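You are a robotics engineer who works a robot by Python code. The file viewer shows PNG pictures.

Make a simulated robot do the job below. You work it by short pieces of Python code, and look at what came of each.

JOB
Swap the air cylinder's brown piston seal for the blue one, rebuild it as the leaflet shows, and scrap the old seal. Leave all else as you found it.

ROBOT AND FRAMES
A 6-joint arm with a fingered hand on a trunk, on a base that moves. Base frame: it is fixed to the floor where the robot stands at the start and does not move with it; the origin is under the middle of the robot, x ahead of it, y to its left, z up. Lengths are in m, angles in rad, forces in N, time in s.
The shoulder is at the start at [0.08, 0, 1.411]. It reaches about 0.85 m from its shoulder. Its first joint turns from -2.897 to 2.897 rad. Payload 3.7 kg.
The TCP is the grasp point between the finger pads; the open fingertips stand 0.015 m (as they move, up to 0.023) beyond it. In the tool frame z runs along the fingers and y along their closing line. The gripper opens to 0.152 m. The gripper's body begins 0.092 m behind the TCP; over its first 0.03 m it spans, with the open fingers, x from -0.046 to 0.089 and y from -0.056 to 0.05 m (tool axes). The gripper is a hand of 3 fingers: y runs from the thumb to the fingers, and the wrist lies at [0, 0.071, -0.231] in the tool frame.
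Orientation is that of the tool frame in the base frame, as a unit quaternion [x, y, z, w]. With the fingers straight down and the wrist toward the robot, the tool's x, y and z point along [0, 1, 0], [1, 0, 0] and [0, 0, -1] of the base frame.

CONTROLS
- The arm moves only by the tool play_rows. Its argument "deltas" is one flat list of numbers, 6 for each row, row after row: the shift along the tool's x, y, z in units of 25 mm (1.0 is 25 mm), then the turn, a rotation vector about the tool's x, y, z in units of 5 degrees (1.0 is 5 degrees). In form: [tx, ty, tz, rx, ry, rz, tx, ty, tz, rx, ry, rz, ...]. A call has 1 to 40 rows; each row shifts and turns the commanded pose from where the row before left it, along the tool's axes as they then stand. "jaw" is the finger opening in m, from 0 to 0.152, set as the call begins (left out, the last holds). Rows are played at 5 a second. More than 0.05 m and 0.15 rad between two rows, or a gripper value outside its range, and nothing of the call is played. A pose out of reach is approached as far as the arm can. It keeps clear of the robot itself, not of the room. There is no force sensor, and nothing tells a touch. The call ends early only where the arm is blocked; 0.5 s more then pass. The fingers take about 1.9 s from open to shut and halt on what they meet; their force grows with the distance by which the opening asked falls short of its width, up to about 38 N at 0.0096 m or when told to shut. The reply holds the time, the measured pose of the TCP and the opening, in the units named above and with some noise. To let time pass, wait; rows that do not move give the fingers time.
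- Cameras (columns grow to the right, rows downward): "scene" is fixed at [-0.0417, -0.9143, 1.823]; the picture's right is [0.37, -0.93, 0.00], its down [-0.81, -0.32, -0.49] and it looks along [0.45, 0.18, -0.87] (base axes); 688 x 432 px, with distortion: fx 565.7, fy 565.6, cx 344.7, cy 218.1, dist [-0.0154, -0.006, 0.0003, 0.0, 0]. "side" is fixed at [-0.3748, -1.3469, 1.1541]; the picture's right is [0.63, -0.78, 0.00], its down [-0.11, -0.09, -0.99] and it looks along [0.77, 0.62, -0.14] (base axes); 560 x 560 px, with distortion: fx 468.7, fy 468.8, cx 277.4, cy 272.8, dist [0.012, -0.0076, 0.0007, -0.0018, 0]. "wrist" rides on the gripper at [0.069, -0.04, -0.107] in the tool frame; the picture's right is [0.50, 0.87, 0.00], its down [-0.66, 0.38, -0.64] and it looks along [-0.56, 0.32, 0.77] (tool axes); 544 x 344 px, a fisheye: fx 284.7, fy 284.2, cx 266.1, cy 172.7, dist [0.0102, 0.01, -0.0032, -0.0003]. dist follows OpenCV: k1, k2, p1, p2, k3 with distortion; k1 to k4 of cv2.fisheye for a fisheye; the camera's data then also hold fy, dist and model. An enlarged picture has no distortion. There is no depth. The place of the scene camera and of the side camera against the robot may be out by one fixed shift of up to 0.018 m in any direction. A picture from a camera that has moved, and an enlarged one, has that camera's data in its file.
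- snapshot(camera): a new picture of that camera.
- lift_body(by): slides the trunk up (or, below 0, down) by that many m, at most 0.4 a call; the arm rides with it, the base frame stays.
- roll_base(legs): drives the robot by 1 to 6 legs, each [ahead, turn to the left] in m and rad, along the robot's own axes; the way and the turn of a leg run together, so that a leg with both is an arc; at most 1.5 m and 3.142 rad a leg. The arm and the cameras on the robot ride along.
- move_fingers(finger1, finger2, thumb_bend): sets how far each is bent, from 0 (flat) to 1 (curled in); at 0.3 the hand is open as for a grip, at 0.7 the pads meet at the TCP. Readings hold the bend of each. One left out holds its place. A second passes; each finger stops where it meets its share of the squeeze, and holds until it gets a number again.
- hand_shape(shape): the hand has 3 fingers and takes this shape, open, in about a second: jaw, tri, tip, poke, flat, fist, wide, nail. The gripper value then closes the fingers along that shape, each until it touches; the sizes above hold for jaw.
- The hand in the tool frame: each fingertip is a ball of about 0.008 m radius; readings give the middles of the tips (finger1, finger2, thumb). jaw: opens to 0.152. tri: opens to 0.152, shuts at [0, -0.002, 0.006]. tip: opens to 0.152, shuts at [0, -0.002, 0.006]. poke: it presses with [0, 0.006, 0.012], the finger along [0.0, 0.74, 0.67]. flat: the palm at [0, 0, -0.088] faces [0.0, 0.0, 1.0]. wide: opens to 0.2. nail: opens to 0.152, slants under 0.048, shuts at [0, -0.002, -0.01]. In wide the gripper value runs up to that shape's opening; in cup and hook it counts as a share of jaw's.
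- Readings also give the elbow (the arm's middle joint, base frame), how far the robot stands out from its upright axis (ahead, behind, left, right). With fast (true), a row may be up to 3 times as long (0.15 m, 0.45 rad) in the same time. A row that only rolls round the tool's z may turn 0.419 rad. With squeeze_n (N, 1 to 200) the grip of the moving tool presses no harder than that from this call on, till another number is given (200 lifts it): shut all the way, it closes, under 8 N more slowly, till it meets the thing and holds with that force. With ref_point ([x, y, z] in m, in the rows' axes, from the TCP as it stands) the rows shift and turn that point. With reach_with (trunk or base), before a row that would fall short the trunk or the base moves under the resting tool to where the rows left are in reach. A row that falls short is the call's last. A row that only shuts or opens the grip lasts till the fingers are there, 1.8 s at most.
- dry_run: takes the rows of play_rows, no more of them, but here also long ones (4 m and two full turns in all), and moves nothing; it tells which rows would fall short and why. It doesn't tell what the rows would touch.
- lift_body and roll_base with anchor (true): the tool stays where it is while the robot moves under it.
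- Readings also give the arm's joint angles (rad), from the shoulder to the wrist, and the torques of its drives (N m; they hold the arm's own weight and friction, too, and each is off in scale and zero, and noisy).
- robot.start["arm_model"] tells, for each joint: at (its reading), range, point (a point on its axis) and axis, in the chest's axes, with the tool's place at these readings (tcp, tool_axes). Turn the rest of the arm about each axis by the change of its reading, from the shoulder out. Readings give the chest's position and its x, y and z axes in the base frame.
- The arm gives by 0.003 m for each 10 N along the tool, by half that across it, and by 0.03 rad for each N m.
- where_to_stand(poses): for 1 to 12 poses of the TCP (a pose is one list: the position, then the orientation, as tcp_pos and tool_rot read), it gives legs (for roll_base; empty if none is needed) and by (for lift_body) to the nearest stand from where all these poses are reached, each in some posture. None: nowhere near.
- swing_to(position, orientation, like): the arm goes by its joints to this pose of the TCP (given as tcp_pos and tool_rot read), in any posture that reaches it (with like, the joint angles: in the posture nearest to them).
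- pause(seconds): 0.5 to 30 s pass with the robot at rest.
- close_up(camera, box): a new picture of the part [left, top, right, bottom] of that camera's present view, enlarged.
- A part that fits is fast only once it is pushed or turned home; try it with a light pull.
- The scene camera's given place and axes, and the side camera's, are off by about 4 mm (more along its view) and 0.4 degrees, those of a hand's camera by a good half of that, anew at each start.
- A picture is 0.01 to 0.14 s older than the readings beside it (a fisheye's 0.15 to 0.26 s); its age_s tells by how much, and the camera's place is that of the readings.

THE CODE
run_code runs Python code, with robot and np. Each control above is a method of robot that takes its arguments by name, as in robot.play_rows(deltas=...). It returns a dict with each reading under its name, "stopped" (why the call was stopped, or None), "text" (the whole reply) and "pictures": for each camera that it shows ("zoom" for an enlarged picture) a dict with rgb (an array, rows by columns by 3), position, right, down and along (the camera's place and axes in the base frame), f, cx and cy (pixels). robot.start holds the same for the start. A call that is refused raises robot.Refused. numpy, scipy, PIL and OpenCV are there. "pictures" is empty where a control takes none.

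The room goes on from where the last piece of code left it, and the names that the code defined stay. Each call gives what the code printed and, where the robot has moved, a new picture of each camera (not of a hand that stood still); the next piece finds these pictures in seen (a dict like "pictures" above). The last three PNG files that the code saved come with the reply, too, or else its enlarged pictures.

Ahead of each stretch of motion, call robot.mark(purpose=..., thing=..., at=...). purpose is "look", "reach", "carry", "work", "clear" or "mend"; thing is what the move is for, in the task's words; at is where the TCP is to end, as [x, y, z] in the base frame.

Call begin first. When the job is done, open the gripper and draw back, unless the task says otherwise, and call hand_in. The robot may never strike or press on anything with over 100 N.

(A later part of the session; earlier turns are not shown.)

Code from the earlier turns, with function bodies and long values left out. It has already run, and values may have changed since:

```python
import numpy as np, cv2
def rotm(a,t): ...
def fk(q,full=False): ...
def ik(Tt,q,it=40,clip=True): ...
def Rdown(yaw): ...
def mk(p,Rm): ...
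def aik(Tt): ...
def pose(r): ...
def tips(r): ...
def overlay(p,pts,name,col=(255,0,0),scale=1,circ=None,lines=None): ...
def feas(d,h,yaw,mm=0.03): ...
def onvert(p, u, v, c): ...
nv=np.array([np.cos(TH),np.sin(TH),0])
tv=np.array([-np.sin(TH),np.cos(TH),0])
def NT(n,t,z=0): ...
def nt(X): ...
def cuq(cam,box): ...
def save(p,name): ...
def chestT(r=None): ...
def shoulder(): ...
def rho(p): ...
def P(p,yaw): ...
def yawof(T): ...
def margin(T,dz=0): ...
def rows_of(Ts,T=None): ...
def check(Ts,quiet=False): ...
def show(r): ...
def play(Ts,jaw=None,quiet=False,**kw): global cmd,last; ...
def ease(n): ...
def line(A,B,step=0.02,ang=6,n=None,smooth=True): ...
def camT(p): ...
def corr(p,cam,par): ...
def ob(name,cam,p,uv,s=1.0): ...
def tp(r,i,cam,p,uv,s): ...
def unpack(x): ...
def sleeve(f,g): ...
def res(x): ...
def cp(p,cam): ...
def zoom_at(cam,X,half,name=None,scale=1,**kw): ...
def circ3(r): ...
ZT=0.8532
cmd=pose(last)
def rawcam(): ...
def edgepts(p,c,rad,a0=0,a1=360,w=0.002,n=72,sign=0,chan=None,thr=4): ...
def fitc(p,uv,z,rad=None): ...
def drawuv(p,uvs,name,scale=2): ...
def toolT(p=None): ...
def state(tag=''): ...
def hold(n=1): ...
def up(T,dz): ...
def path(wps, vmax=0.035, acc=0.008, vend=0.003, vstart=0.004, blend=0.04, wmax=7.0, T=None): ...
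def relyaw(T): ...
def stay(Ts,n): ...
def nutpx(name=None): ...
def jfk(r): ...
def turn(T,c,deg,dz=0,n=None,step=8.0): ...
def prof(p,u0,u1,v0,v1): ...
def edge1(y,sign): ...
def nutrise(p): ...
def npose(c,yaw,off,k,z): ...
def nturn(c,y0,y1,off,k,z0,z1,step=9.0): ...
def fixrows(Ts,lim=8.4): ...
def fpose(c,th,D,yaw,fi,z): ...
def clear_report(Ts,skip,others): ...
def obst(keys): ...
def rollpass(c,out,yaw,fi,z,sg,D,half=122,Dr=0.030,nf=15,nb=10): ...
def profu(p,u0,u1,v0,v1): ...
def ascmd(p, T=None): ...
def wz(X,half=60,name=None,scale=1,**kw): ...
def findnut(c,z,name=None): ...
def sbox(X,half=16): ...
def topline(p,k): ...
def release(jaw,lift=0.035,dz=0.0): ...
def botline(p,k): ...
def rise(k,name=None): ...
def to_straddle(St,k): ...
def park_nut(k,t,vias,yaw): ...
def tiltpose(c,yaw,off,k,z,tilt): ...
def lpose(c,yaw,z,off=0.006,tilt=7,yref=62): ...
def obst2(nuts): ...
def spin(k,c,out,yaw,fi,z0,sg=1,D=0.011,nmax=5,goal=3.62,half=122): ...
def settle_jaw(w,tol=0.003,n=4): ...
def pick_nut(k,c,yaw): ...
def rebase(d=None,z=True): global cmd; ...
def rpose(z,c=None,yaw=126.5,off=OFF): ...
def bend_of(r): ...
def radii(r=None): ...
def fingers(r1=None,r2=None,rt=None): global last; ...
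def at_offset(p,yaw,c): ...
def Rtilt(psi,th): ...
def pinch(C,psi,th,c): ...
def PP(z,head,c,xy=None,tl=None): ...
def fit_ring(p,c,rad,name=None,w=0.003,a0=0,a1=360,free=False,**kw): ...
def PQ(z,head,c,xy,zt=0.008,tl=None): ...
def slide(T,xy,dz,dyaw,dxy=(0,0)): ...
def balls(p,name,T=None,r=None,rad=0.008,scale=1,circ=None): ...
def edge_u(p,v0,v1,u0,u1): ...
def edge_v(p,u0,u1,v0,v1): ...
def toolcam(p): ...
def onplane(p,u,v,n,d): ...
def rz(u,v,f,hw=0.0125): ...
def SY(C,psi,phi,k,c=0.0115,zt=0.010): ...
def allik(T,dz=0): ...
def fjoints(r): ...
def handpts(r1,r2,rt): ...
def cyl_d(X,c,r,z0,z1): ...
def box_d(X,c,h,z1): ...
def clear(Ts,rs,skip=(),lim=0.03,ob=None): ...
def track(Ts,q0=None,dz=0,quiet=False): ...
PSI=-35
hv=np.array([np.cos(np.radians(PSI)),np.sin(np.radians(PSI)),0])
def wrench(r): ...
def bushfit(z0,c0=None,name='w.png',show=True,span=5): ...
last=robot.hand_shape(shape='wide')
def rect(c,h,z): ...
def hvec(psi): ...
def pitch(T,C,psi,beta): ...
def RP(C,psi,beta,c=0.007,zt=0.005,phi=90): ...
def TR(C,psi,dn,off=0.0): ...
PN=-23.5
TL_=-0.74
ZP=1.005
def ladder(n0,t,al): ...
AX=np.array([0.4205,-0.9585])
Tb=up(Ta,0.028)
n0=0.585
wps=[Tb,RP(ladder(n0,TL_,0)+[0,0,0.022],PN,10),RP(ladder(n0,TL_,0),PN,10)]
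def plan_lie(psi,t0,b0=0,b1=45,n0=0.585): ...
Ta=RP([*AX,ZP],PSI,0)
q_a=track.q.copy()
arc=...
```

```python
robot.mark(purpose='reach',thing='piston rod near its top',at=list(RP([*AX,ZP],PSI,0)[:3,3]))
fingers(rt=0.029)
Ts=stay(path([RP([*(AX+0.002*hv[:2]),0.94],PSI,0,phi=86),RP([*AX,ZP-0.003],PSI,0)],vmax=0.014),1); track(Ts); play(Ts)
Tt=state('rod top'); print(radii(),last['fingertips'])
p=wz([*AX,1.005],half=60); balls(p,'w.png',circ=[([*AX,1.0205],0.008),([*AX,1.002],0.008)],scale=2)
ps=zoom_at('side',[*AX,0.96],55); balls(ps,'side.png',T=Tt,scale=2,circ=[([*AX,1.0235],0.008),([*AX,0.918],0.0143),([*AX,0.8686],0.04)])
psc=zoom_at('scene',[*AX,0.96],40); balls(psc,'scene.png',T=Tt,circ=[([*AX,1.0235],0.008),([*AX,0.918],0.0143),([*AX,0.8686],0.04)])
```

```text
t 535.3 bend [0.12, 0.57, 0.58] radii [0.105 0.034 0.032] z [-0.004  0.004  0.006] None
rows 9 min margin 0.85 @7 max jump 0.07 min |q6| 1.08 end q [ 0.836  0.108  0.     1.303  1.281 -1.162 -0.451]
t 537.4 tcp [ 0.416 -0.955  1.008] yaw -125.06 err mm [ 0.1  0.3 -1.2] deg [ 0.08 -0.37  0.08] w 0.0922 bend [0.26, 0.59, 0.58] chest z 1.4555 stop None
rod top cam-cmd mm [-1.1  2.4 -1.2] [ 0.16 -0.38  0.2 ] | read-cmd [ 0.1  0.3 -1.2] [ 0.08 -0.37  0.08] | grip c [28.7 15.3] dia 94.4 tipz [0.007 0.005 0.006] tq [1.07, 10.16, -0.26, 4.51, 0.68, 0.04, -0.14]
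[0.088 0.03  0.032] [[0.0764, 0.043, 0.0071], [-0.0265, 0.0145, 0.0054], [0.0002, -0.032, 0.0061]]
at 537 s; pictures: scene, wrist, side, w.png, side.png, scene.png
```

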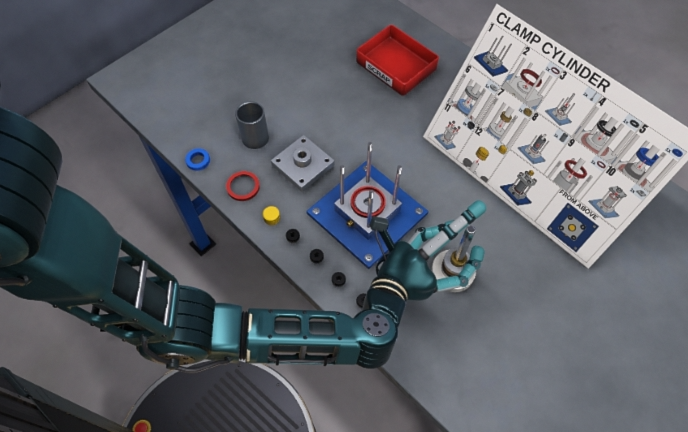

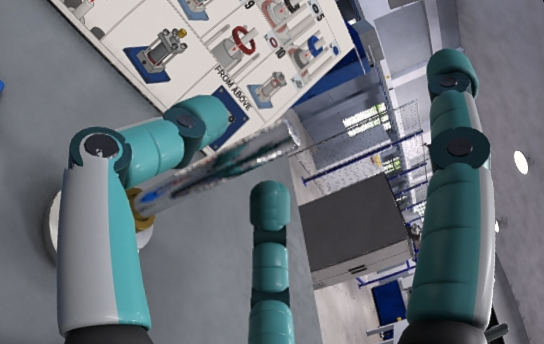

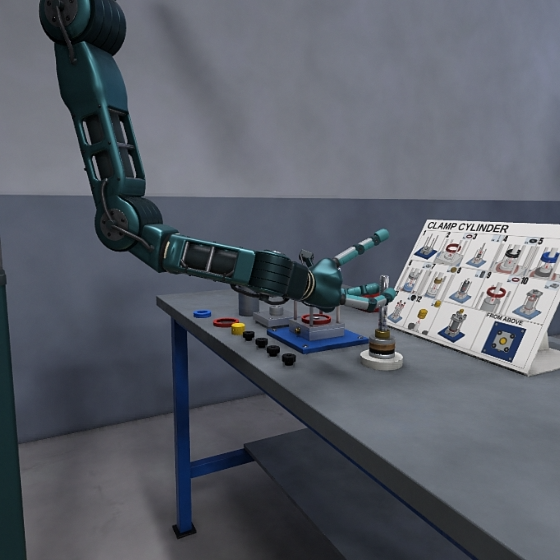

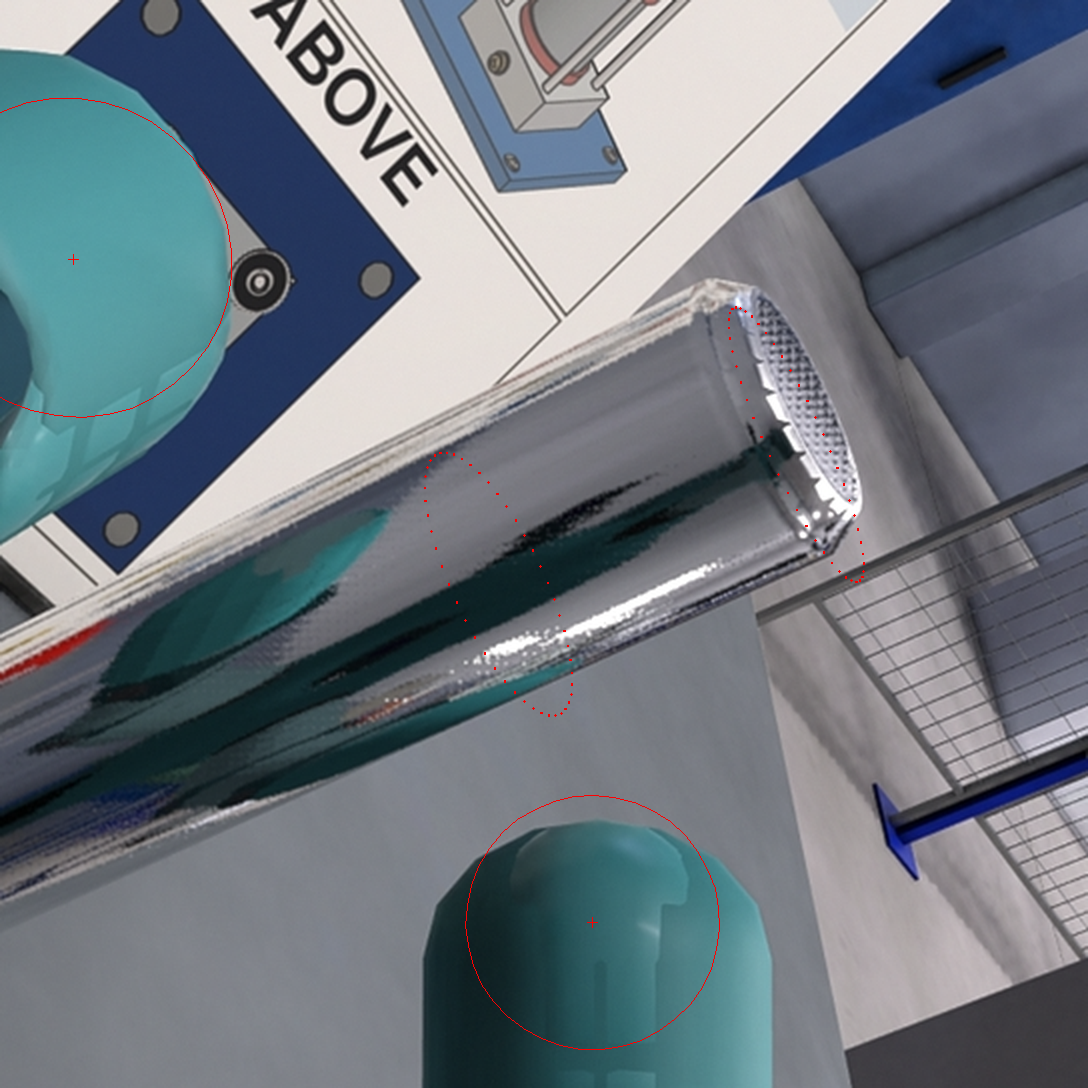

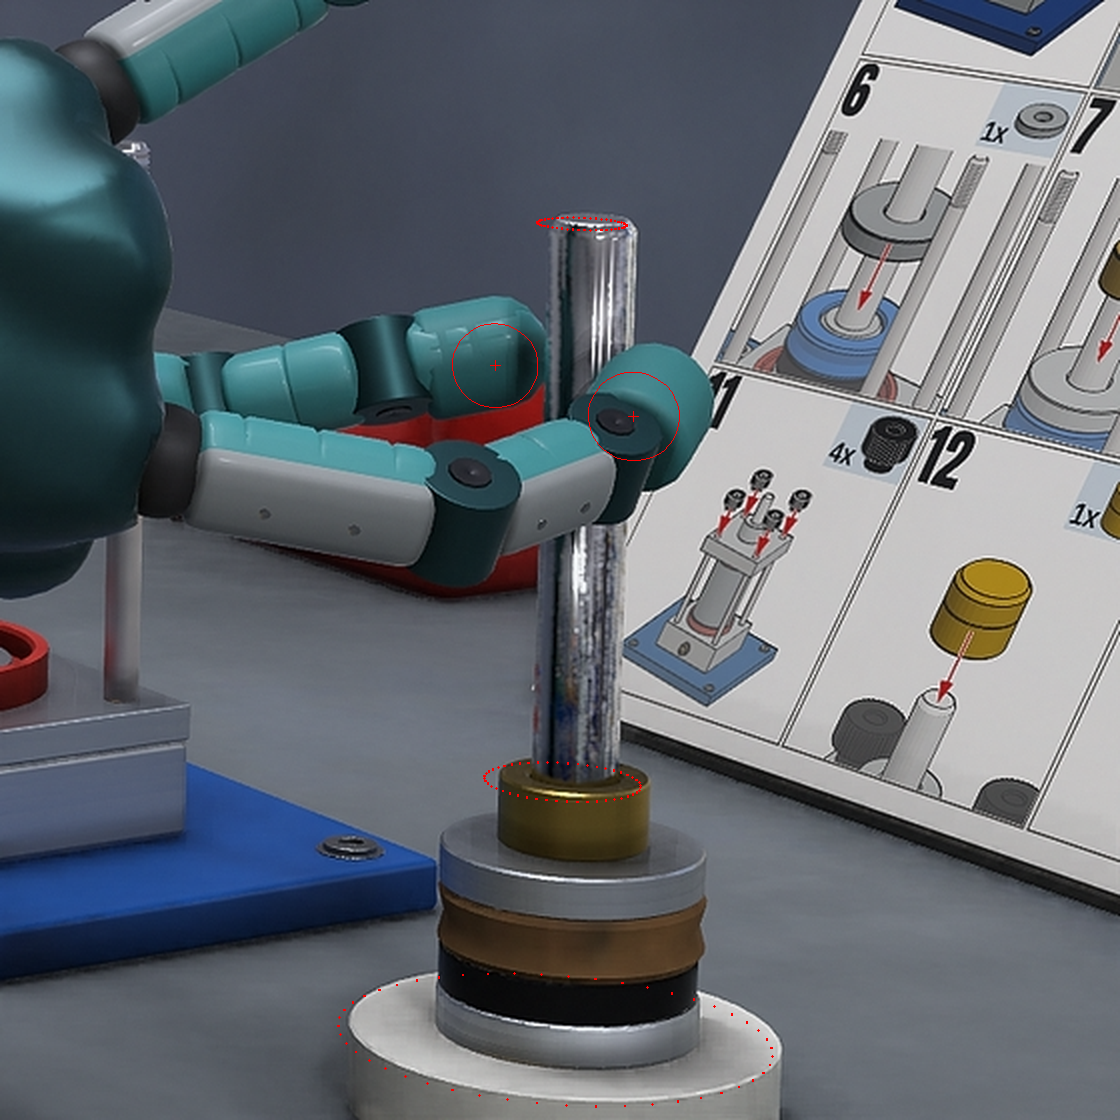

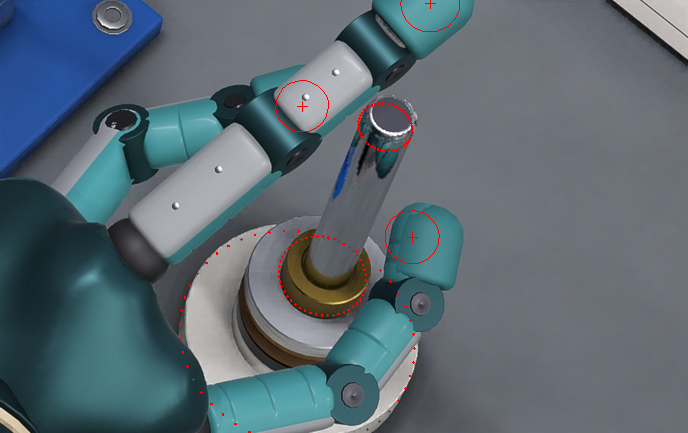

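```python
AXp=AX+0.0025*hv[:2]
play([RP([*AXp,ZP-0.003],PSI,0)],quiet=True)
fingers(r2=0.013); print(last['fingertips'])
fingers(rt=0.005); print(last['fingertips']); play(hold(3),quiet=True)
Tt=state('rod pinch'); print(radii(),last['fingertips'])
p=wz([*AX,1.005],half=60); balls(p,'w.png',circ=[([*AXp,1.0205],0.008),([*AXp,1.002],0.008)],scale=2)
ps=zoom_at('side',[*AX,0.96],55); balls(ps,'side.png',T=Tt,scale=2,circ=[([*AX,1.0235],0.008),([*AX,0.918],0.0143),([*AX,0.8686],0.04)])
psc=zoom_at('scene',[*AX,0.99],30); balls(psc,'scene.png',T=Tt,circ=[([*AX,1.0235],0.008),([*AX,0.918],0.0143),([*AX,0.8686],0.04)])
```

```text
t 539.3 bend [0.26, 0.69, 0.58] radii [0.088 0.012 0.032] z [0.007 0.005 0.006] None
[[0.0764, 0.043, 0.0071], [-0.0107, 0.0059, 0.0047], [0.0002, -0.032, 0.0061]]
t 540.6 bend [0.26, 0.6, 0.73] radii [0.088 0.025 0.001] z [0.007 0.01  0.001] None
[[0.0764, 0.043, 0.0071], [-0.0211, 0.0129, 0.0098], [0.0001, -0.0012, 0.0006]]
rod pinch cam-cmd mm [-0.7  2.2  0.3] [-0.36 -0.16  0.12] | read-cmd [0.4 1.2 0.5] [-0.29 -0.11 -0.05] | grip c [20.2 52. ] dia 97.8 tipz [0.007 0.01  0.001] tq [1.1, 8.83, -0.26, 3.35, 0.33, -0.13, 0.34]
[0.088 0.025 0.001] [[0.0764, 0.043, 0.0071], [-0.0211, 0.0129, 0.0098], [0.0001, -0.0012, 0.0006]]
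at 542 s; pictures: scene, wrist, side, w.png, side.png, scene.png
```

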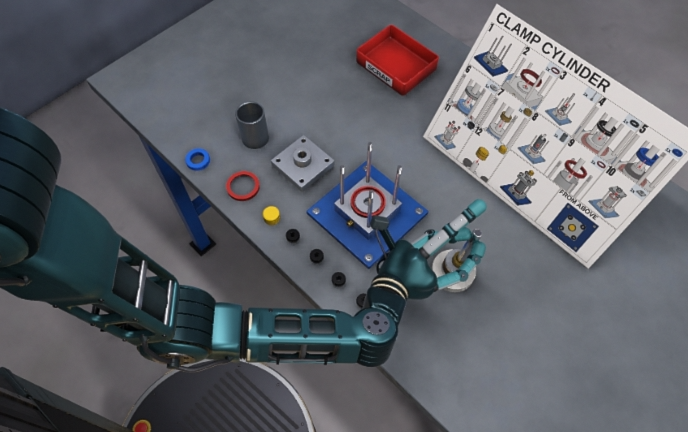

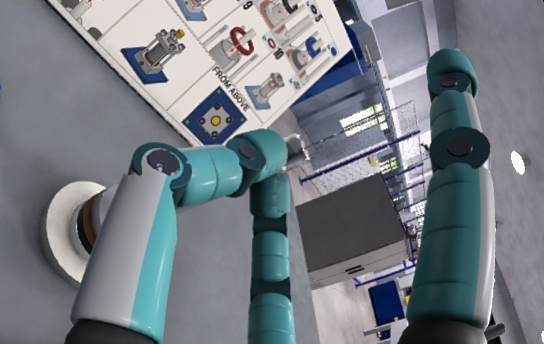

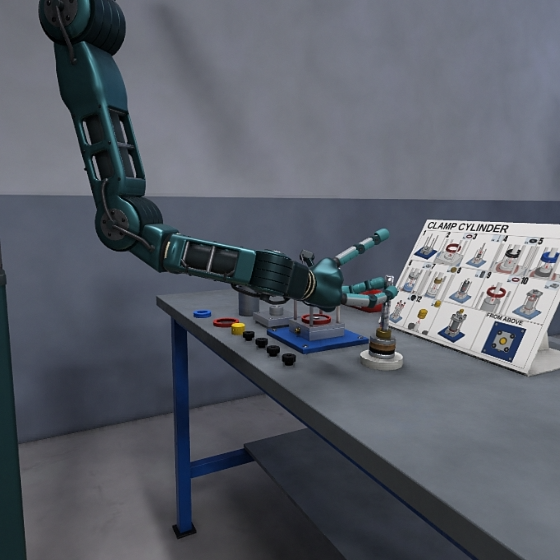

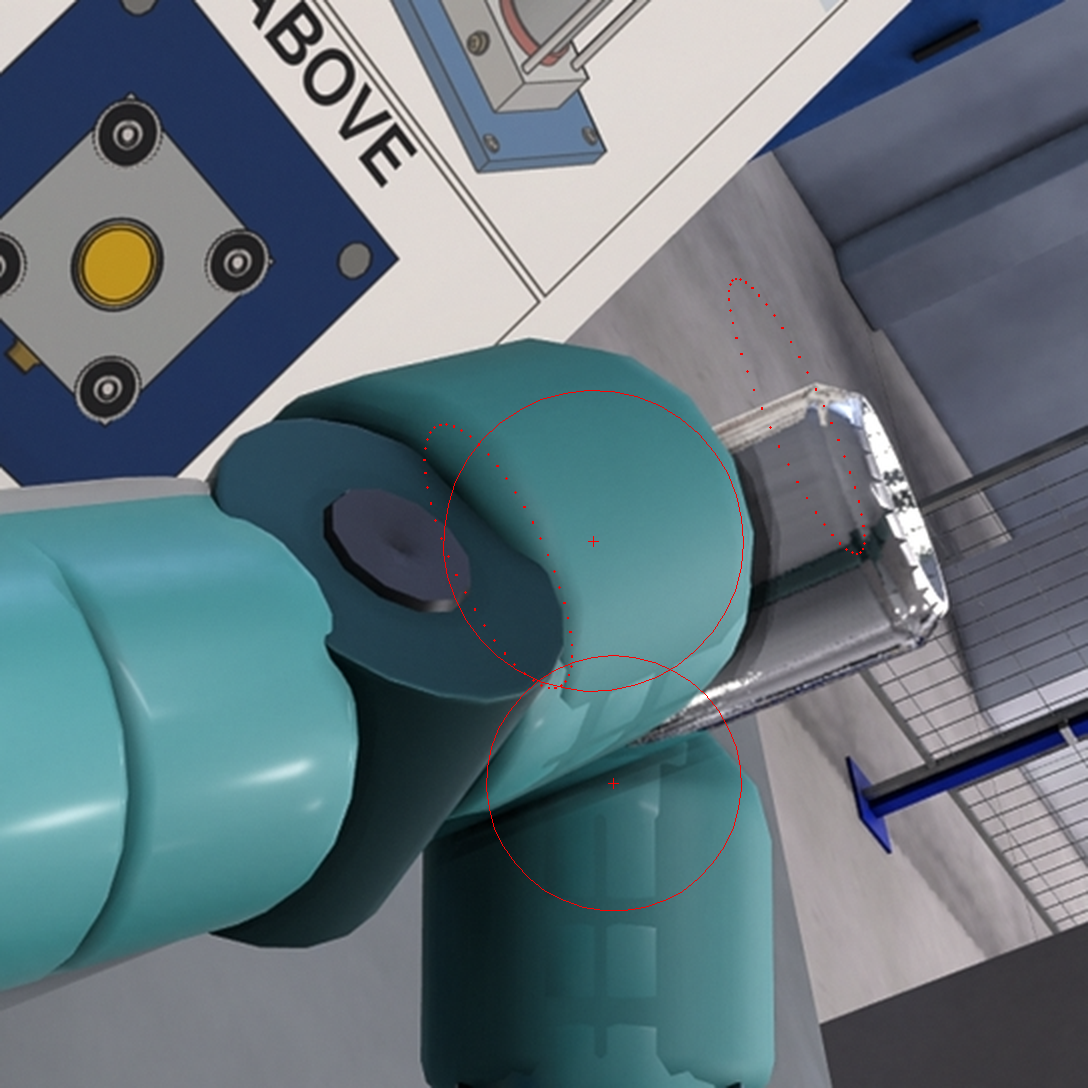

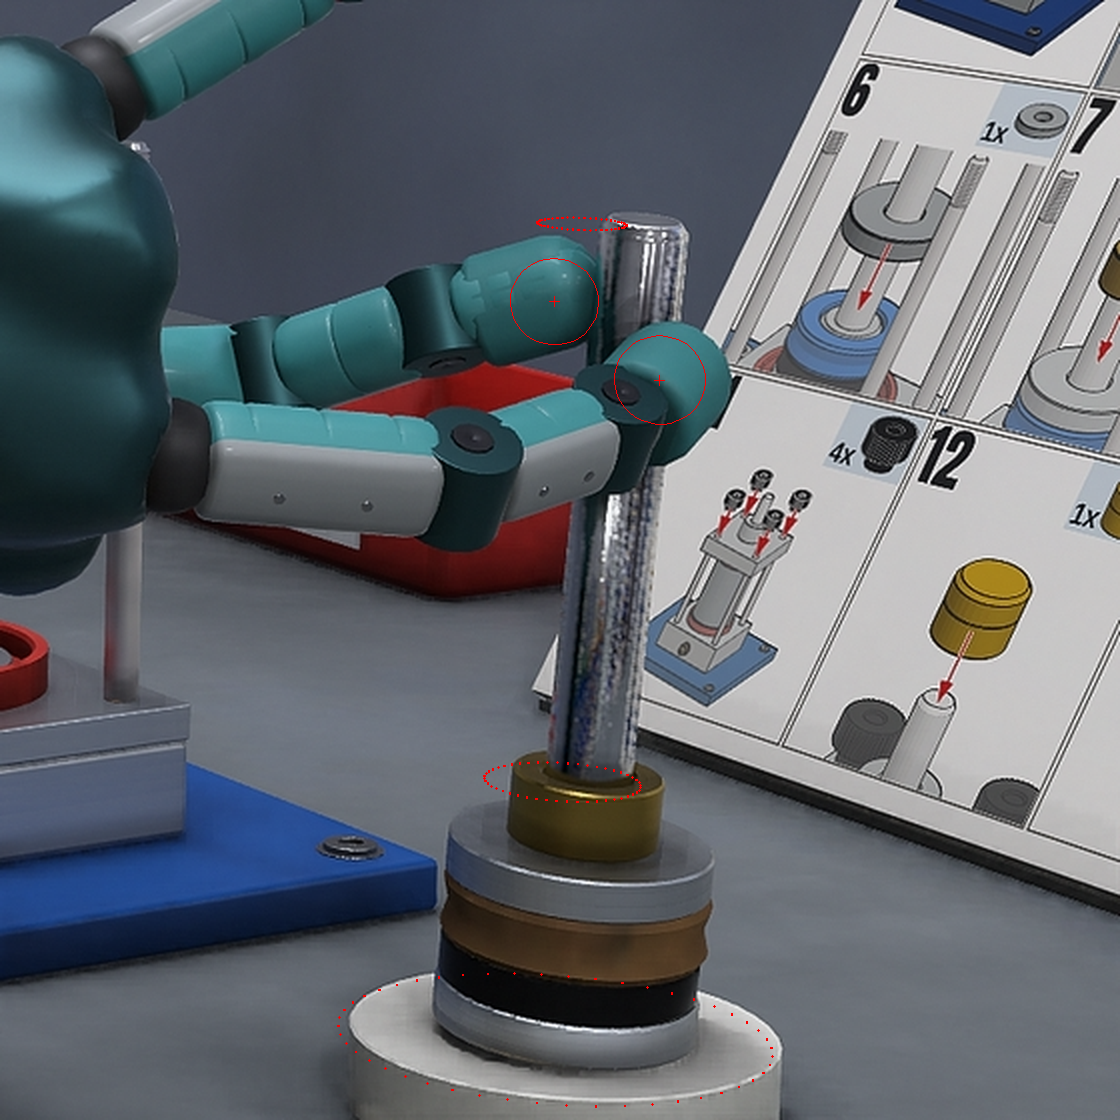

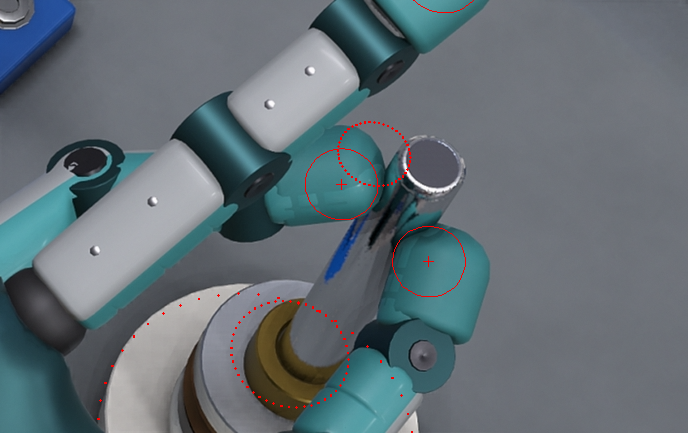

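```python
robot.mark(purpose='mend',thing='piston rod, pinch it evenly',at=list(cmd[:3,3]))
fingers(rt=0.021); print(last['fingertips'])
Tt=state('eased'); print(radii(),last['fingertips'])
p=wz([*AX,1.005],half=60); balls(p,'w.png',circ=[([*AXp,1.0205],0.008),([*AXp,1.002],0.008)],scale=1)
ps=zoom_at('side',[*AX,0.96],55); balls(ps,'side.png',T=Tt,scale=2,circ=[([*AX,1.0235],0.008),([*AX,0.918],0.0143),([*AX,0.8686],0.04)])
psc=zoom_at('scene',[*AX,0.99],30); balls(psc,'scene.png',T=Tt,circ=[([*AX,1.0235],0.008),([*AX,0.918],0.0143),([*AX,0.8686],0.04)])
```

```text
t 542.8 bend [0.26, 0.6, 0.62] radii [0.088 0.025 0.022] z [0.007 0.01  0.006] None
[[0.0764, 0.043, 0.0071], [-0.0211, 0.0129, 0.0098], [0.0001, -0.022, 0.0059]]
eased cam-cmd mm [ 0.5  1.  -1.1] [-0.24 -0.22  0.24] | read-cmd [ 0.2  1.7 -2.3] [-0.13 -0.19  0.13] | grip c [30.1 20.1] dia 87.4 tipz [0.007 0.01  0.006] tq [1.02, 9.76, -0.23, 5.18, 0.61, 0.02, -0.05]
[0.088 0.025 0.022] [[0.0764, 0.043, 0.0071], [-0.0211, 0.0129, 0.0098], [0.0001, -0.022, 0.0059]]
at 543 s; pictures: scene, wrist, side, w.png, side.png, scene.png
```

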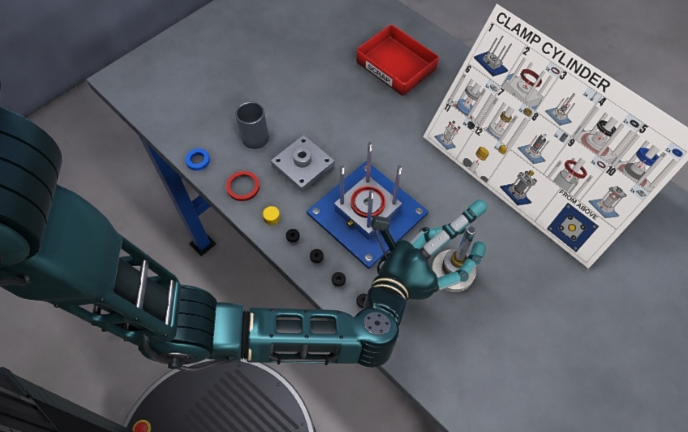

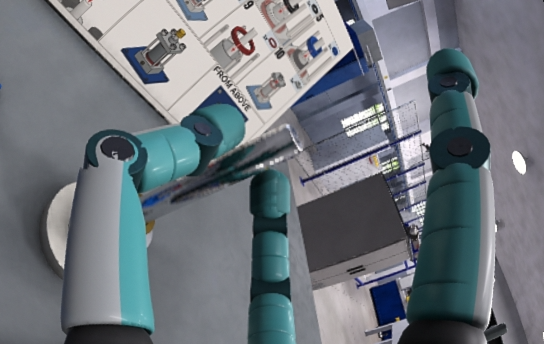

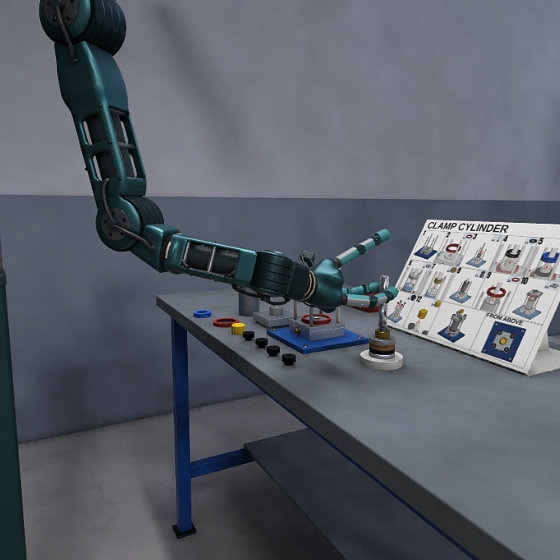

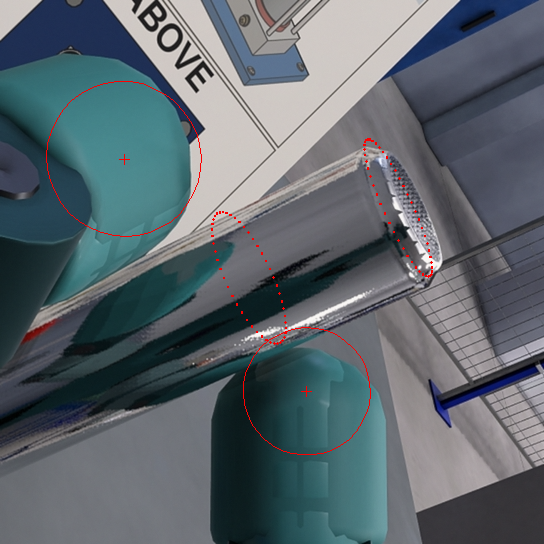

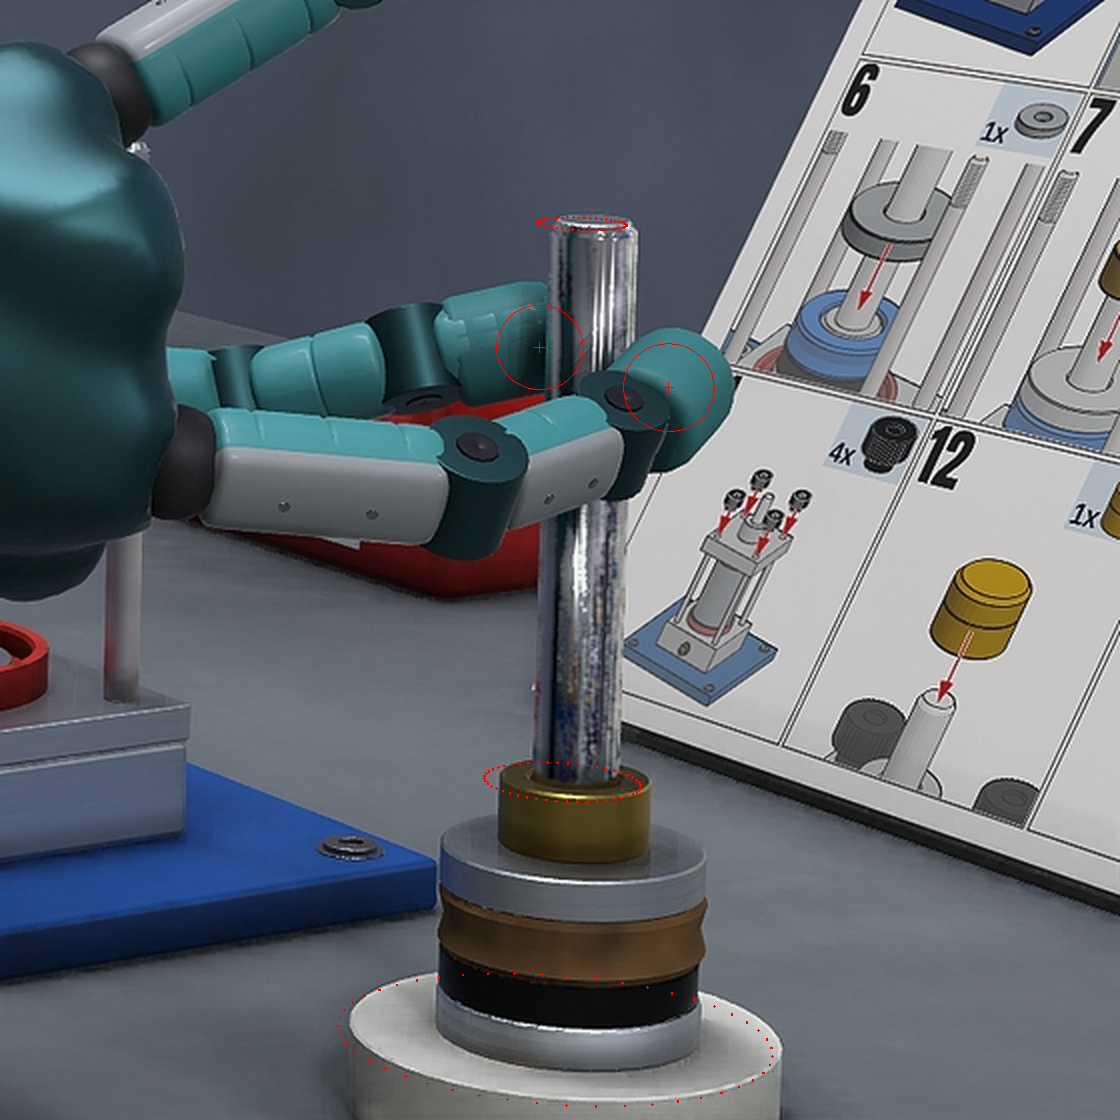

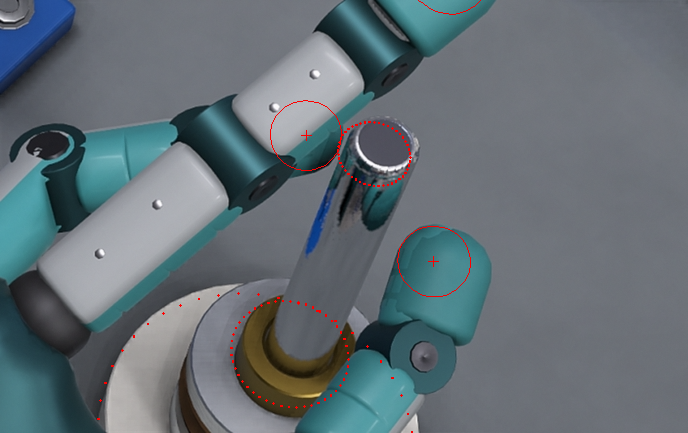

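```python
def sv(p,name):
    from PIL import Image
    Image.fromarray(np.asarray(p['rgb']).astype(np.uint8)).save(name)
p1=robot.snapshot(camera='scene')['pictures']['scene']; sv(p1,'s_scene.png')
p2=robot.snapshot(camera='side')['pictures']['side']; sv(p2,'s_side.png')
p3=robot.snapshot(camera='wrist')['pictures']['wrist']; sv(p3,'s_wrist.png')
print(last['text'])
```

```text
time_s: 542.8
tcp_pos: [0.4187, -0.9554, 1.0067]
tool_rot: [0.705, -0.03, 0.598, 0.38]
gripper_width: 0.0854
shape: fingers
bend: [0.26, 0.6, 0.62]
fingertips: [[0.0764, 0.043, 0.0071], [-0.0211, 0.0129, 0.0098], [0.0001, -0.022, 0.0059]]
joint angles: [0.829, 0.105, 0.0, 1.3, 1.288, -1.155, -0.461]
joint torques: [1.02, 9.76, -0.23, 5.18, 0.61, 0.02, -0.05]
elbow: [0.0926, -0.6392, 1.1201]
trunk travel left (down, up): [-0.816, 0.024]
robot x, y, heading: [-0.0066, -0.5502, -0.338]
stands out: [0.56, 0.268, 0.304, 0.304]
chest position: [-0.0075, -0.5498, 1.4549]
chest axes: [[0.9437, -0.3307, -0.0001], [0.3307, 0.9437, 0.0001], [0.0, -0.0001, 1.0]]
at 543 s; pictures: s_scene.png, s_side.png, s_wrist.png
```

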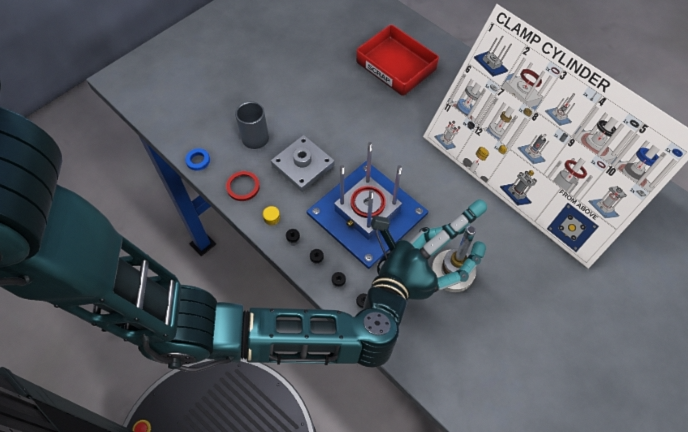

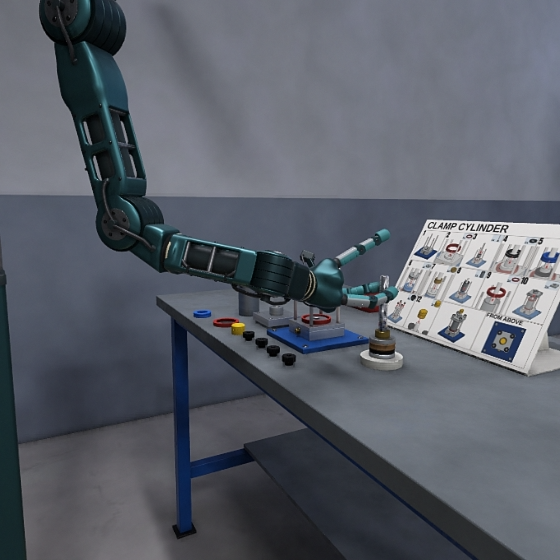

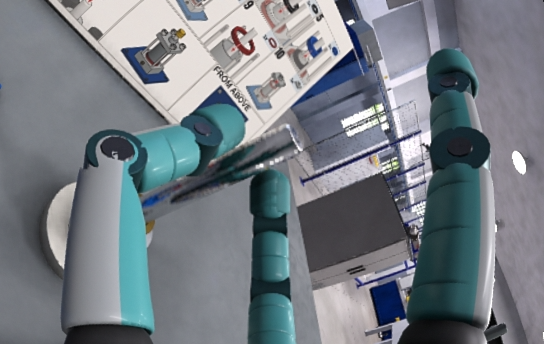

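```python
a=cuq('scene',[470,90,560,146]); sv(a,'l1.png')
a=cuq('scene',[500,125,590,181]); sv(a,'l2.png')
a=cuq('scene',[430,100,550,215]); sv(a,'l3.png')
```

```text
at 543 s; pictures: l1.png, l2.png, l3.png
```

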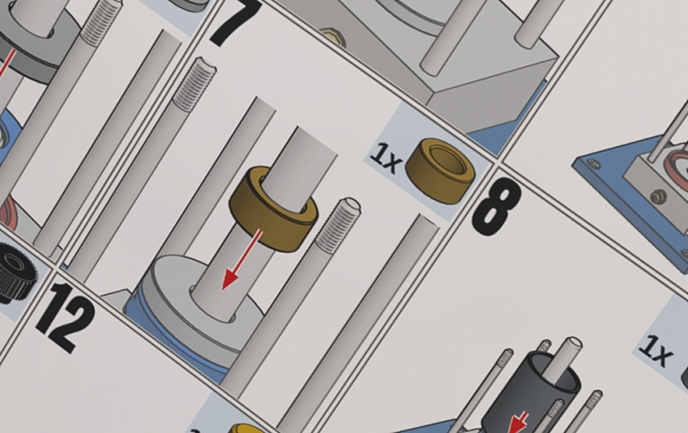

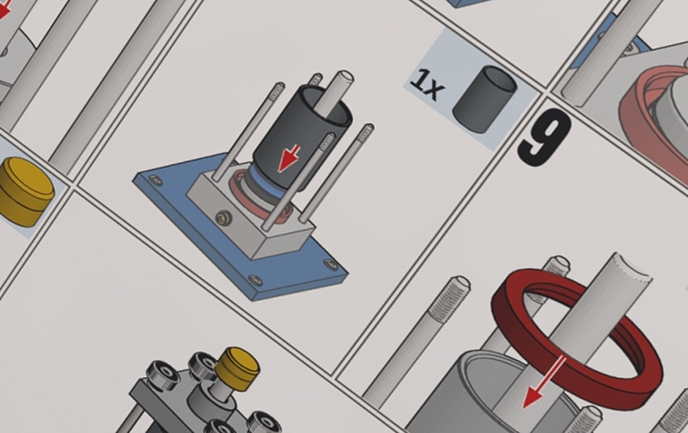

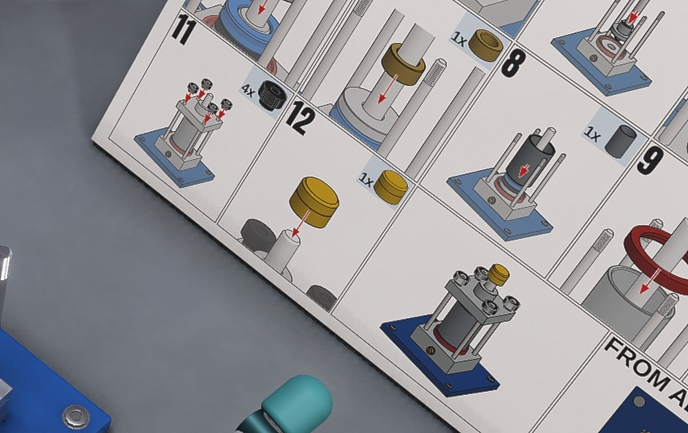

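```python
am=robot.start['arm_model']
for k,v in am.items(): print(k,v)
def bestm(T,dz=0):
    o=allik(T,dz)
    return (max(o,key=lambda t:t[0]) if o else (-9,None))
for (n,t) in ((0.682,-0.68),(0.65,-0.72)):
    print('at',n,t)
    for yt in range(-180,180,20):
        T=P(NT(n,t,0.875),yt-23.5)
        m,q=bestm(T); m2,q2=bestm(T,-0.06)
        print(yt,'%.2f'%m,q,'| %.2f'%m2)
```

```text
at [1.54619, 0.75835, 0.0, 1.38125, -0.78976, -2.00992, -1.94465]
range [[-2.86234, 2.86234], [-1.15192, 2.16421], [0.0, 0.0], [0.03491, 2.56563], [-2.86234, 2.86234], [-2.00713, 0.95993], [-3.00197, 3.00197]]
point [[0.08, 0.0003, 0.0983], [0.08, 0.0003, 0.0001], [0.0818, -0.0702, -0.0743], [0.0865, -0.2599, -0.2235], [0.0887, -0.3493, -0.208], [0.0924, -0.4992, -0.1121], [0.0474, -0.4992, -0.1657]]
axis [[0.0, -0.0002, -1.0], [-0.9997, -0.0247, 0.0], [0.0, 0.0, 0.0], [-0.9997, -0.0247, 0.0], [0.0208, -0.8421, 0.5389], [-0.7132, 0.3652, 0.5983], [-0.643, -0.001, -0.7659]]
slides [False, False, False, False, False, False, False]
tcp [0.0216, -0.4994, -0.3426]
tool_axes [[-0.0007, 1.0, -0.0007], [1.0, 0.0007, -0.0003], [-0.0003, -0.0007, -1.0]]
at 0.682 -0.68
-180 0.47 [ 0.584  0.201  0.     1.419  0.377 -1.021  2.532] | 0.38
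-160 0.82 [ 0.634  0.253  0.     1.346  0.578 -1.188  2.125] | 0.63
-140 0.62 [ 0.662  0.325  0.     1.237  0.679 -1.383  1.785] | 0.44
-120 0.44 [ 0.668  0.413  0.     1.097  0.696 -1.57   1.477] | 0.26
-100 0.28 [ 0.655  0.51   0.     0.932  0.64  -1.725  1.172] | 0.08
-80 0.18 [ 0.626  0.611  0.     0.745  0.519 -1.828  0.855] | -0.06
-60 0.15 [ 0.587  0.718  0.     0.533  0.348 -1.859  0.528] | -0.16
-40 -9.00 None | -0.22
-20 -9.00 None | -0.23
0 0.17 [ 0.443  0.783  0.     0.397 -0.243 -1.836 -0.353] | -0.20
20 0.15 [ 0.399  0.667  0.     0.636 -0.432 -1.856 -0.679] | -0.12
40 0.22 [ 0.364  0.563  0.     0.835 -0.583 -1.789 -1.003] | -0.00
60 0.35 [ 0.342  0.463  0.     1.012 -0.675 -1.659 -1.314] | 0.16
80 0.52 [ 0.338  0.37   0.     1.166 -0.698 -1.487 -1.618] | 0.34
100 0.71 [ 0.354  0.289  0.     1.292 -0.644 -1.293 -1.936] | 0.53
120 0.70 [ 0.393  0.225  0.     1.385 -0.499 -1.105 -2.303] | 0.59
140 0.25 [ 0.451  0.187  0.     1.439 -0.248 -0.968 -2.75 ] | 0.19
160 -0.02 [ 0.519  0.178  0.     1.451  0.077 -0.935  3.022] | -0.04
at 0.65 -0.72
-180 0.61 [ 0.724  0.186  0.     1.44   0.456 -1.083  2.387] | 0.51
-160 0.74 [ 0.768  0.245  0.     1.358  0.621 -1.267  2.009] | 0.55
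-140 0.54 [ 0.789  0.321  0.     1.243  0.692 -1.465  1.687] | 0.36
-120 0.36 [ 0.788  0.409  0.     1.103  0.685 -1.648  1.386] | 0.18
-100 0.21 [ 0.768  0.501  0.     0.946  0.609 -1.796  1.083] | 0.01
-80 0.11 [ 0.735  0.592  0.     0.78   0.472 -1.893  0.766] | -0.13
-60 0.07 [ 0.692  0.674  0.     0.622  0.29  -1.934  0.443] | -0.22
-40 0.07 [ 0.643  0.729  0.     0.511  0.088 -1.933  0.13 ] | -0.26
-20 0.07 [ 0.593  0.724  0.     0.522 -0.117 -1.934 -0.173] | -0.26
0 0.08 [ 0.545  0.663  0.     0.644 -0.317 -1.932 -0.488] | -0.21
20 0.12 [ 0.503  0.579  0.     0.805 -0.494 -1.883 -0.811] | -0.11
40 0.23 [ 0.471  0.488  0.     0.97  -0.624 -1.778 -1.126] | 0.03
60 0.38 [ 0.454  0.396  0.     1.125 -0.691 -1.624 -1.429] | 0.20
80 0.57 [ 0.456  0.309  0.     1.262 -0.687 -1.438 -1.731] | 0.39
100 0.77 [ 0.48   0.235  0.     1.372 -0.604 -1.239 -2.059] | 0.58
120 0.55 [ 0.527  0.18   0.     1.449 -0.424 -1.061 -2.448] | 0.46
140 0.08 [ 0.592  0.151  0.     1.487 -0.142 -0.953 -2.921] | 0.05
160 0.15 [ 0.662  0.154  0.     1.484  0.187 -0.962  2.849] | 0.11
at 543 s; pictures: none, as the robot has not moved
```

```python
UP=np.array([0,0,1.])
def SG(Cg,u,zdir,yo=-0.005,zo=0.0065):
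    # side grip: tool x along the rod (toward its end), thumb against the two fingers
    u=np.array(u,float)/np.linalg.norm(u); z=np.array(zdir,float); z=z-(z@u)*u; z/=np.linalg.norm(z)
    Rm=np.stack([u,np.cross(z,u),z],1); return mk(np.array(Cg,float)-Rm@np.array([0,yo,zo]),Rm)
PROF=[(0.0,0.008),(0.119,0.0243),(0.128,0.0252),(0.137,0.0252),(0.155,0.0245),(0.167,0.00675)]
def ladder(al,gam,sg,n0,tend,dz=0.0,**kw):
    # piston leaning al degrees toward +t, on the table; its end comes to lie at tend
    a=np.radians(al); u=np.sin(a)*tv+np.cos(a)*UP; w=np.cos(a)*tv-np.sin(a)*UP
    low=min((-s*u+r*w)[2] for s,r in PROF)
    af=np.radians(97.8); tp=tend+(-0.155*np.sin(af)+0.0245*np.cos(af))
    te=tp-(-0.155*np.sin(a)+0.0245*np.cos(a))
    E=NT(n0,te,ZT-low+dz); g=np.radians(gam)
    return SG(E-sg*u,u,np.cos(g)*nv+np.sin(g)*w,**kw),E,u
print(nt(np.array([*AXp,0])), np.round(cmd,3))
for psi in (-35,-25,-15):
    T=SG([*AXp,0.951],UP,hvec(psi)); print(psi,bestm(T))
for gend in (70,78,85):
    print('gend',gend)
    for al,gam in ((0,-5),(20,10),(35,22),(50,35),(65,50),(80,63),(97.8,gend)):
        T,E,u=ladder(al,gam,0.070,0.679,-0.600); m,q=bestm(T); print(al,gam,np.round(nt(T[:3,3]),3),'%.2f'%m,q)
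```

```text
[ 0.77  -0.712  0.   ] [[ 0.287 -0.497  0.819  0.418]
 [ 0.41  -0.709 -0.574 -0.957]
 [ 0.866  0.5   -0.     1.009]
 [ 0.     0.     0.     1.   ]]
-35 (np.float64(0.4365861874932023), array([ 0.873,  0.377,  0.   ,  0.471,  1.754, -1.367, -0.741]))
-25 (-9, None)
-15 (-9, None)
gend 70
0 -5 [ 0.672 -0.786  0.95 ] -9.00 None
20 10 [ 0.673 -0.757  0.949] -9.00 None
35 22 [ 0.675 -0.734  0.941] 0.26 [ 1.143  0.45   0.     0.718  0.881 -1.75  -0.921]
50 35 [ 0.677 -0.713  0.933] 0.18 [ 1.027  0.363  0.     1.072  0.63  -1.828 -0.818]
65 50 [ 0.679 -0.694  0.919] 0.10 [ 0.847  0.338  0.     1.273  0.326 -1.909 -0.711]
80 63 [ 0.681 -0.679  0.9  ] 0.06 [ 0.636  0.338  0.     1.326  0.025 -1.948 -0.576]
97.8 70 [ 0.681 -0.668  0.878] 0.11 [ 0.415  0.309  0.     1.306 -0.25  -1.896 -0.364]
gend 78
0 -5 [ 0.672 -0.786  0.95 ] -9.00 None
20 10 [ 0.673 -0.757  0.949] -9.00 None
35 22 [ 0.675 -0.734  0.941] 0.26 [ 1.143  0.45   0.     0.718  0.881 -1.75  -0.921]
50 35 [ 0.677 -0.713  0.933] 0.18 [ 1.027  0.363  0.     1.072  0.63  -1.828 -0.818]
65 50 [ 0.679 -0.694  0.919] 0.10 [ 0.847  0.338  0.     1.273  0.326 -1.909 -0.711]
80 63 [ 0.681 -0.679  0.9  ] 0.06 [ 0.636  0.338  0.     1.326  0.025 -1.948 -0.576]
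97.8 78 [ 0.683 -0.668  0.878] 0.04 [ 0.389  0.424  0.     1.118 -0.285 -1.965 -0.334]
gend 85
0 -5 [ 0.672 -0.786  0.95 ] -9.00 None
20 10 [ 0.673 -0.757  0.949] -9.00 None
35 22 [ 0.675 -0.734  0.941] 0.26 [ 1.143  0.45   0.     0.718  0.881 -1.75  -0.921]
50 35 [ 0.677 -0.713  0.933] 0.18 [ 1.027  0.363  0.     1.072  0.63  -1.828 -0.818]
65 50 [ 0.679 -0.694  0.919] 0.10 [ 0.847  0.338  0.     1.273  0.326 -1.909 -0.711]
80 63 [ 0.681 -0.679  0.9  ] 0.06 [ 0.636  0.338  0.     1.326  0.025 -1.948 -0.576]
97.8 85 [ 0.683 -0.668  0.877] 0.03 [ 0.37   0.547  0.     0.886 -0.303 -1.982 -0.297]
at 543 s; pictures: none, as the robot has not moved
```

```python
Fl=np.diag([-1,-1,1,1.])
def flipx(T,yo=-0.005):
    U=T@Fl; U[:3,3]=T[:3,3]+T[:3,:3]@np.array([0,2*yo,0]); return U
gs=list(range(-30,121,15))
for sgn in (1,-1):
  for dz in (0,-0.05,-0.10):
    print('x sign',sgn,'dz',dz,'gam',gs)
    for al in (0,20,40,60,80,97.8):
        row=[]
        for g in gs:
            T,E,u=ladder(al,g,0.060,0.679,-0.600)
            if sgn<0: T=flipx(T)
            row.append(bestm(T,dz)[0])
        print('  %5.1f'%al,' '.join('%5.2f'%x if x>-5 else '   - ' for x in row))
    print('  stand',' '.join('%5.2f'%x if x>-5 else '   - ' for x in [bestm(SG([*AXp,0.961],sgn*UP,hvec(g-23.5)),dz)[0] for g in gs]))
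```

```text
x sign 1 dz 0 gam [-30, -15, 0, 15, 30, 45, 60, 75, 90, 105, 120]
    0.0  0.78  0.44    -     -     -     -     -     -     -     -     - 
   20.0  0.85  0.58  0.35    -     -     -     -     -     -     -     - 
   40.0  0.66  0.76  0.54  0.32  0.16  0.11    -     -     -     -     - 
   60.0    -   0.87  0.79  0.55  0.31  0.10 -0.03 -0.01    -     -     - 
   80.0    -   0.67  1.08  0.89  0.59  0.31  0.08 -0.05  0.06    -     - 
   97.8    -     -   1.07  1.01  0.90  0.54  0.24  0.06  0.05    -     - 
  stand  0.82  0.70    -     -     -     -     -     -     -     -     - 
x sign 1 dz -0.05 gam [-30, -15, 0, 15, 30, 45, 60, 75, 90, 105, 120]
    0.0  0.81  0.44  0.17    -     -     -     -     -     -     -     - 
   20.0  0.89  0.55  0.28  0.07    -     -     -     -     -     -     - 
   40.0  0.98  0.72  0.44  0.20  0.00 -0.13  0.01    -     -     -     - 
   60.0  0.90  0.93  0.68  0.41  0.15 -0.07 -0.22 -0.26    -     -     - 
   80.0  0.46  1.06  1.01  0.73  0.41  0.12 -0.11 -0.24 -0.25    -     - 
   97.8    -   0.81  0.98  0.90  0.71  0.35  0.06 -0.13 -0.20    -     - 
  stand  1.02  0.78  0.44    -     -     -     -     -     -     -     - 
x sign 1 dz -0.1 gam [-30, -15, 0, 15, 30, 45, 60, 75, 90, 105, 120]
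    0.0  0.83  0.44  0.14  0.06    -     -     -     -     -     -     - 
   20.0  0.91  0.53  0.22 -0.02 -0.17    -     -     -     -     -     - 
   40.0  1.00  0.67  0.36  0.09 -0.13 -0.28 -0.34    -     -     -     - 
   60.0  1.01  0.87  0.57  0.27 -0.00 -0.23 -0.38 -0.45 -0.34    -     - 
   80.0  1.01  0.98  0.85  0.57  0.24 -0.06 -0.28 -0.41 -0.44    -     - 
   97.8  0.51  0.99  0.90  0.69  0.52  0.16 -0.12 -0.30 -0.38 -0.04    - 
  stand  1.03  0.80  0.44  0.15    -     -     -     -     -     -     - 
x sign -1 dz 0 gam [-30, -15, 0, 15, 30, 45, 60, 75, 90, 105, 120]
    0.0  0.88  0.41  0.42  0.64    -     -     -     -     -     -     - 
   20.0    -   0.09  0.08  0.54  0.78  0.43    -     -     -     -     - 
   40.0    -     -  -0.06  0.42  0.87  0.87  0.72  0.63    -     -     - 
   60.0    -     -     -   0.38  0.80  0.99  0.81  0.61  0.51  0.51    - 
   80.0    -     -     -     -   0.71  1.07  1.03  0.66  0.45  0.36  0.33
   97.8    -     -     -     -   0.65  0.98  1.02  0.64  0.35  0.21  0.13
  stand  0.76  0.76  0.43  0.36    -     -     -     -     -     -     - 
x sign -1 dz -0.05 gam [-30, -15, 0, 15, 30, 45, 60, 75, 90, 105, 120]
    0.0  1.04  0.58  0.61  0.31  0.30    -     -     -     -     -     - 
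   20.0  0.61  0.17  0.32  0.71  0.54  0.47  0.56    -     -     -     - 
   40.0    -  -0.04 -0.03  0.54  0.89  0.63  0.49  0.45  0.45    -     - 
   60.0    -     -   0.04  0.45  0.93  0.89  0.61  0.44  0.37  0.38  0.46
   80.0    -     -     -   0.46  0.83  0.95  0.81  0.51  0.36  0.29  0.28
   97.8    -     -     -   0.53  0.76  0.95  0.81  0.52  0.31  0.21  0.15
  stand  0.85  0.98  0.64  0.57  0.39  0.23    -     -     -     -     - 
x sign -1 dz -0.1 gam [-30, -15, 0, 15, 30, 45, 60, 75, 90, 105, 120]
    0.0  0.90  0.88  0.71  0.30  0.02  0.16    -     -     -     -     - 
   20.0  0.69  0.32  0.51  0.53  0.29  0.23  0.27  0.34    -     -     - 
   40.0  0.34 -0.02  0.17  0.68  0.65  0.41  0.30  0.27  0.32  0.29    - 
   60.0    -  -0.26  0.07  0.55  0.92  0.67  0.42  0.29  0.25  0.25  0.23
   80.0    -     -   0.21  0.52  0.93  0.74  0.62  0.39  0.27  0.23  0.23
   97.8    -     -   0.18  0.58  0.88  0.76  0.62  0.44  0.28  0.21  0.16
  stand  0.87  1.02  0.98  0.67  0.28  0.14    -     -     -     -     -
at 543 s; pictures: none, as the robot has not moved
```

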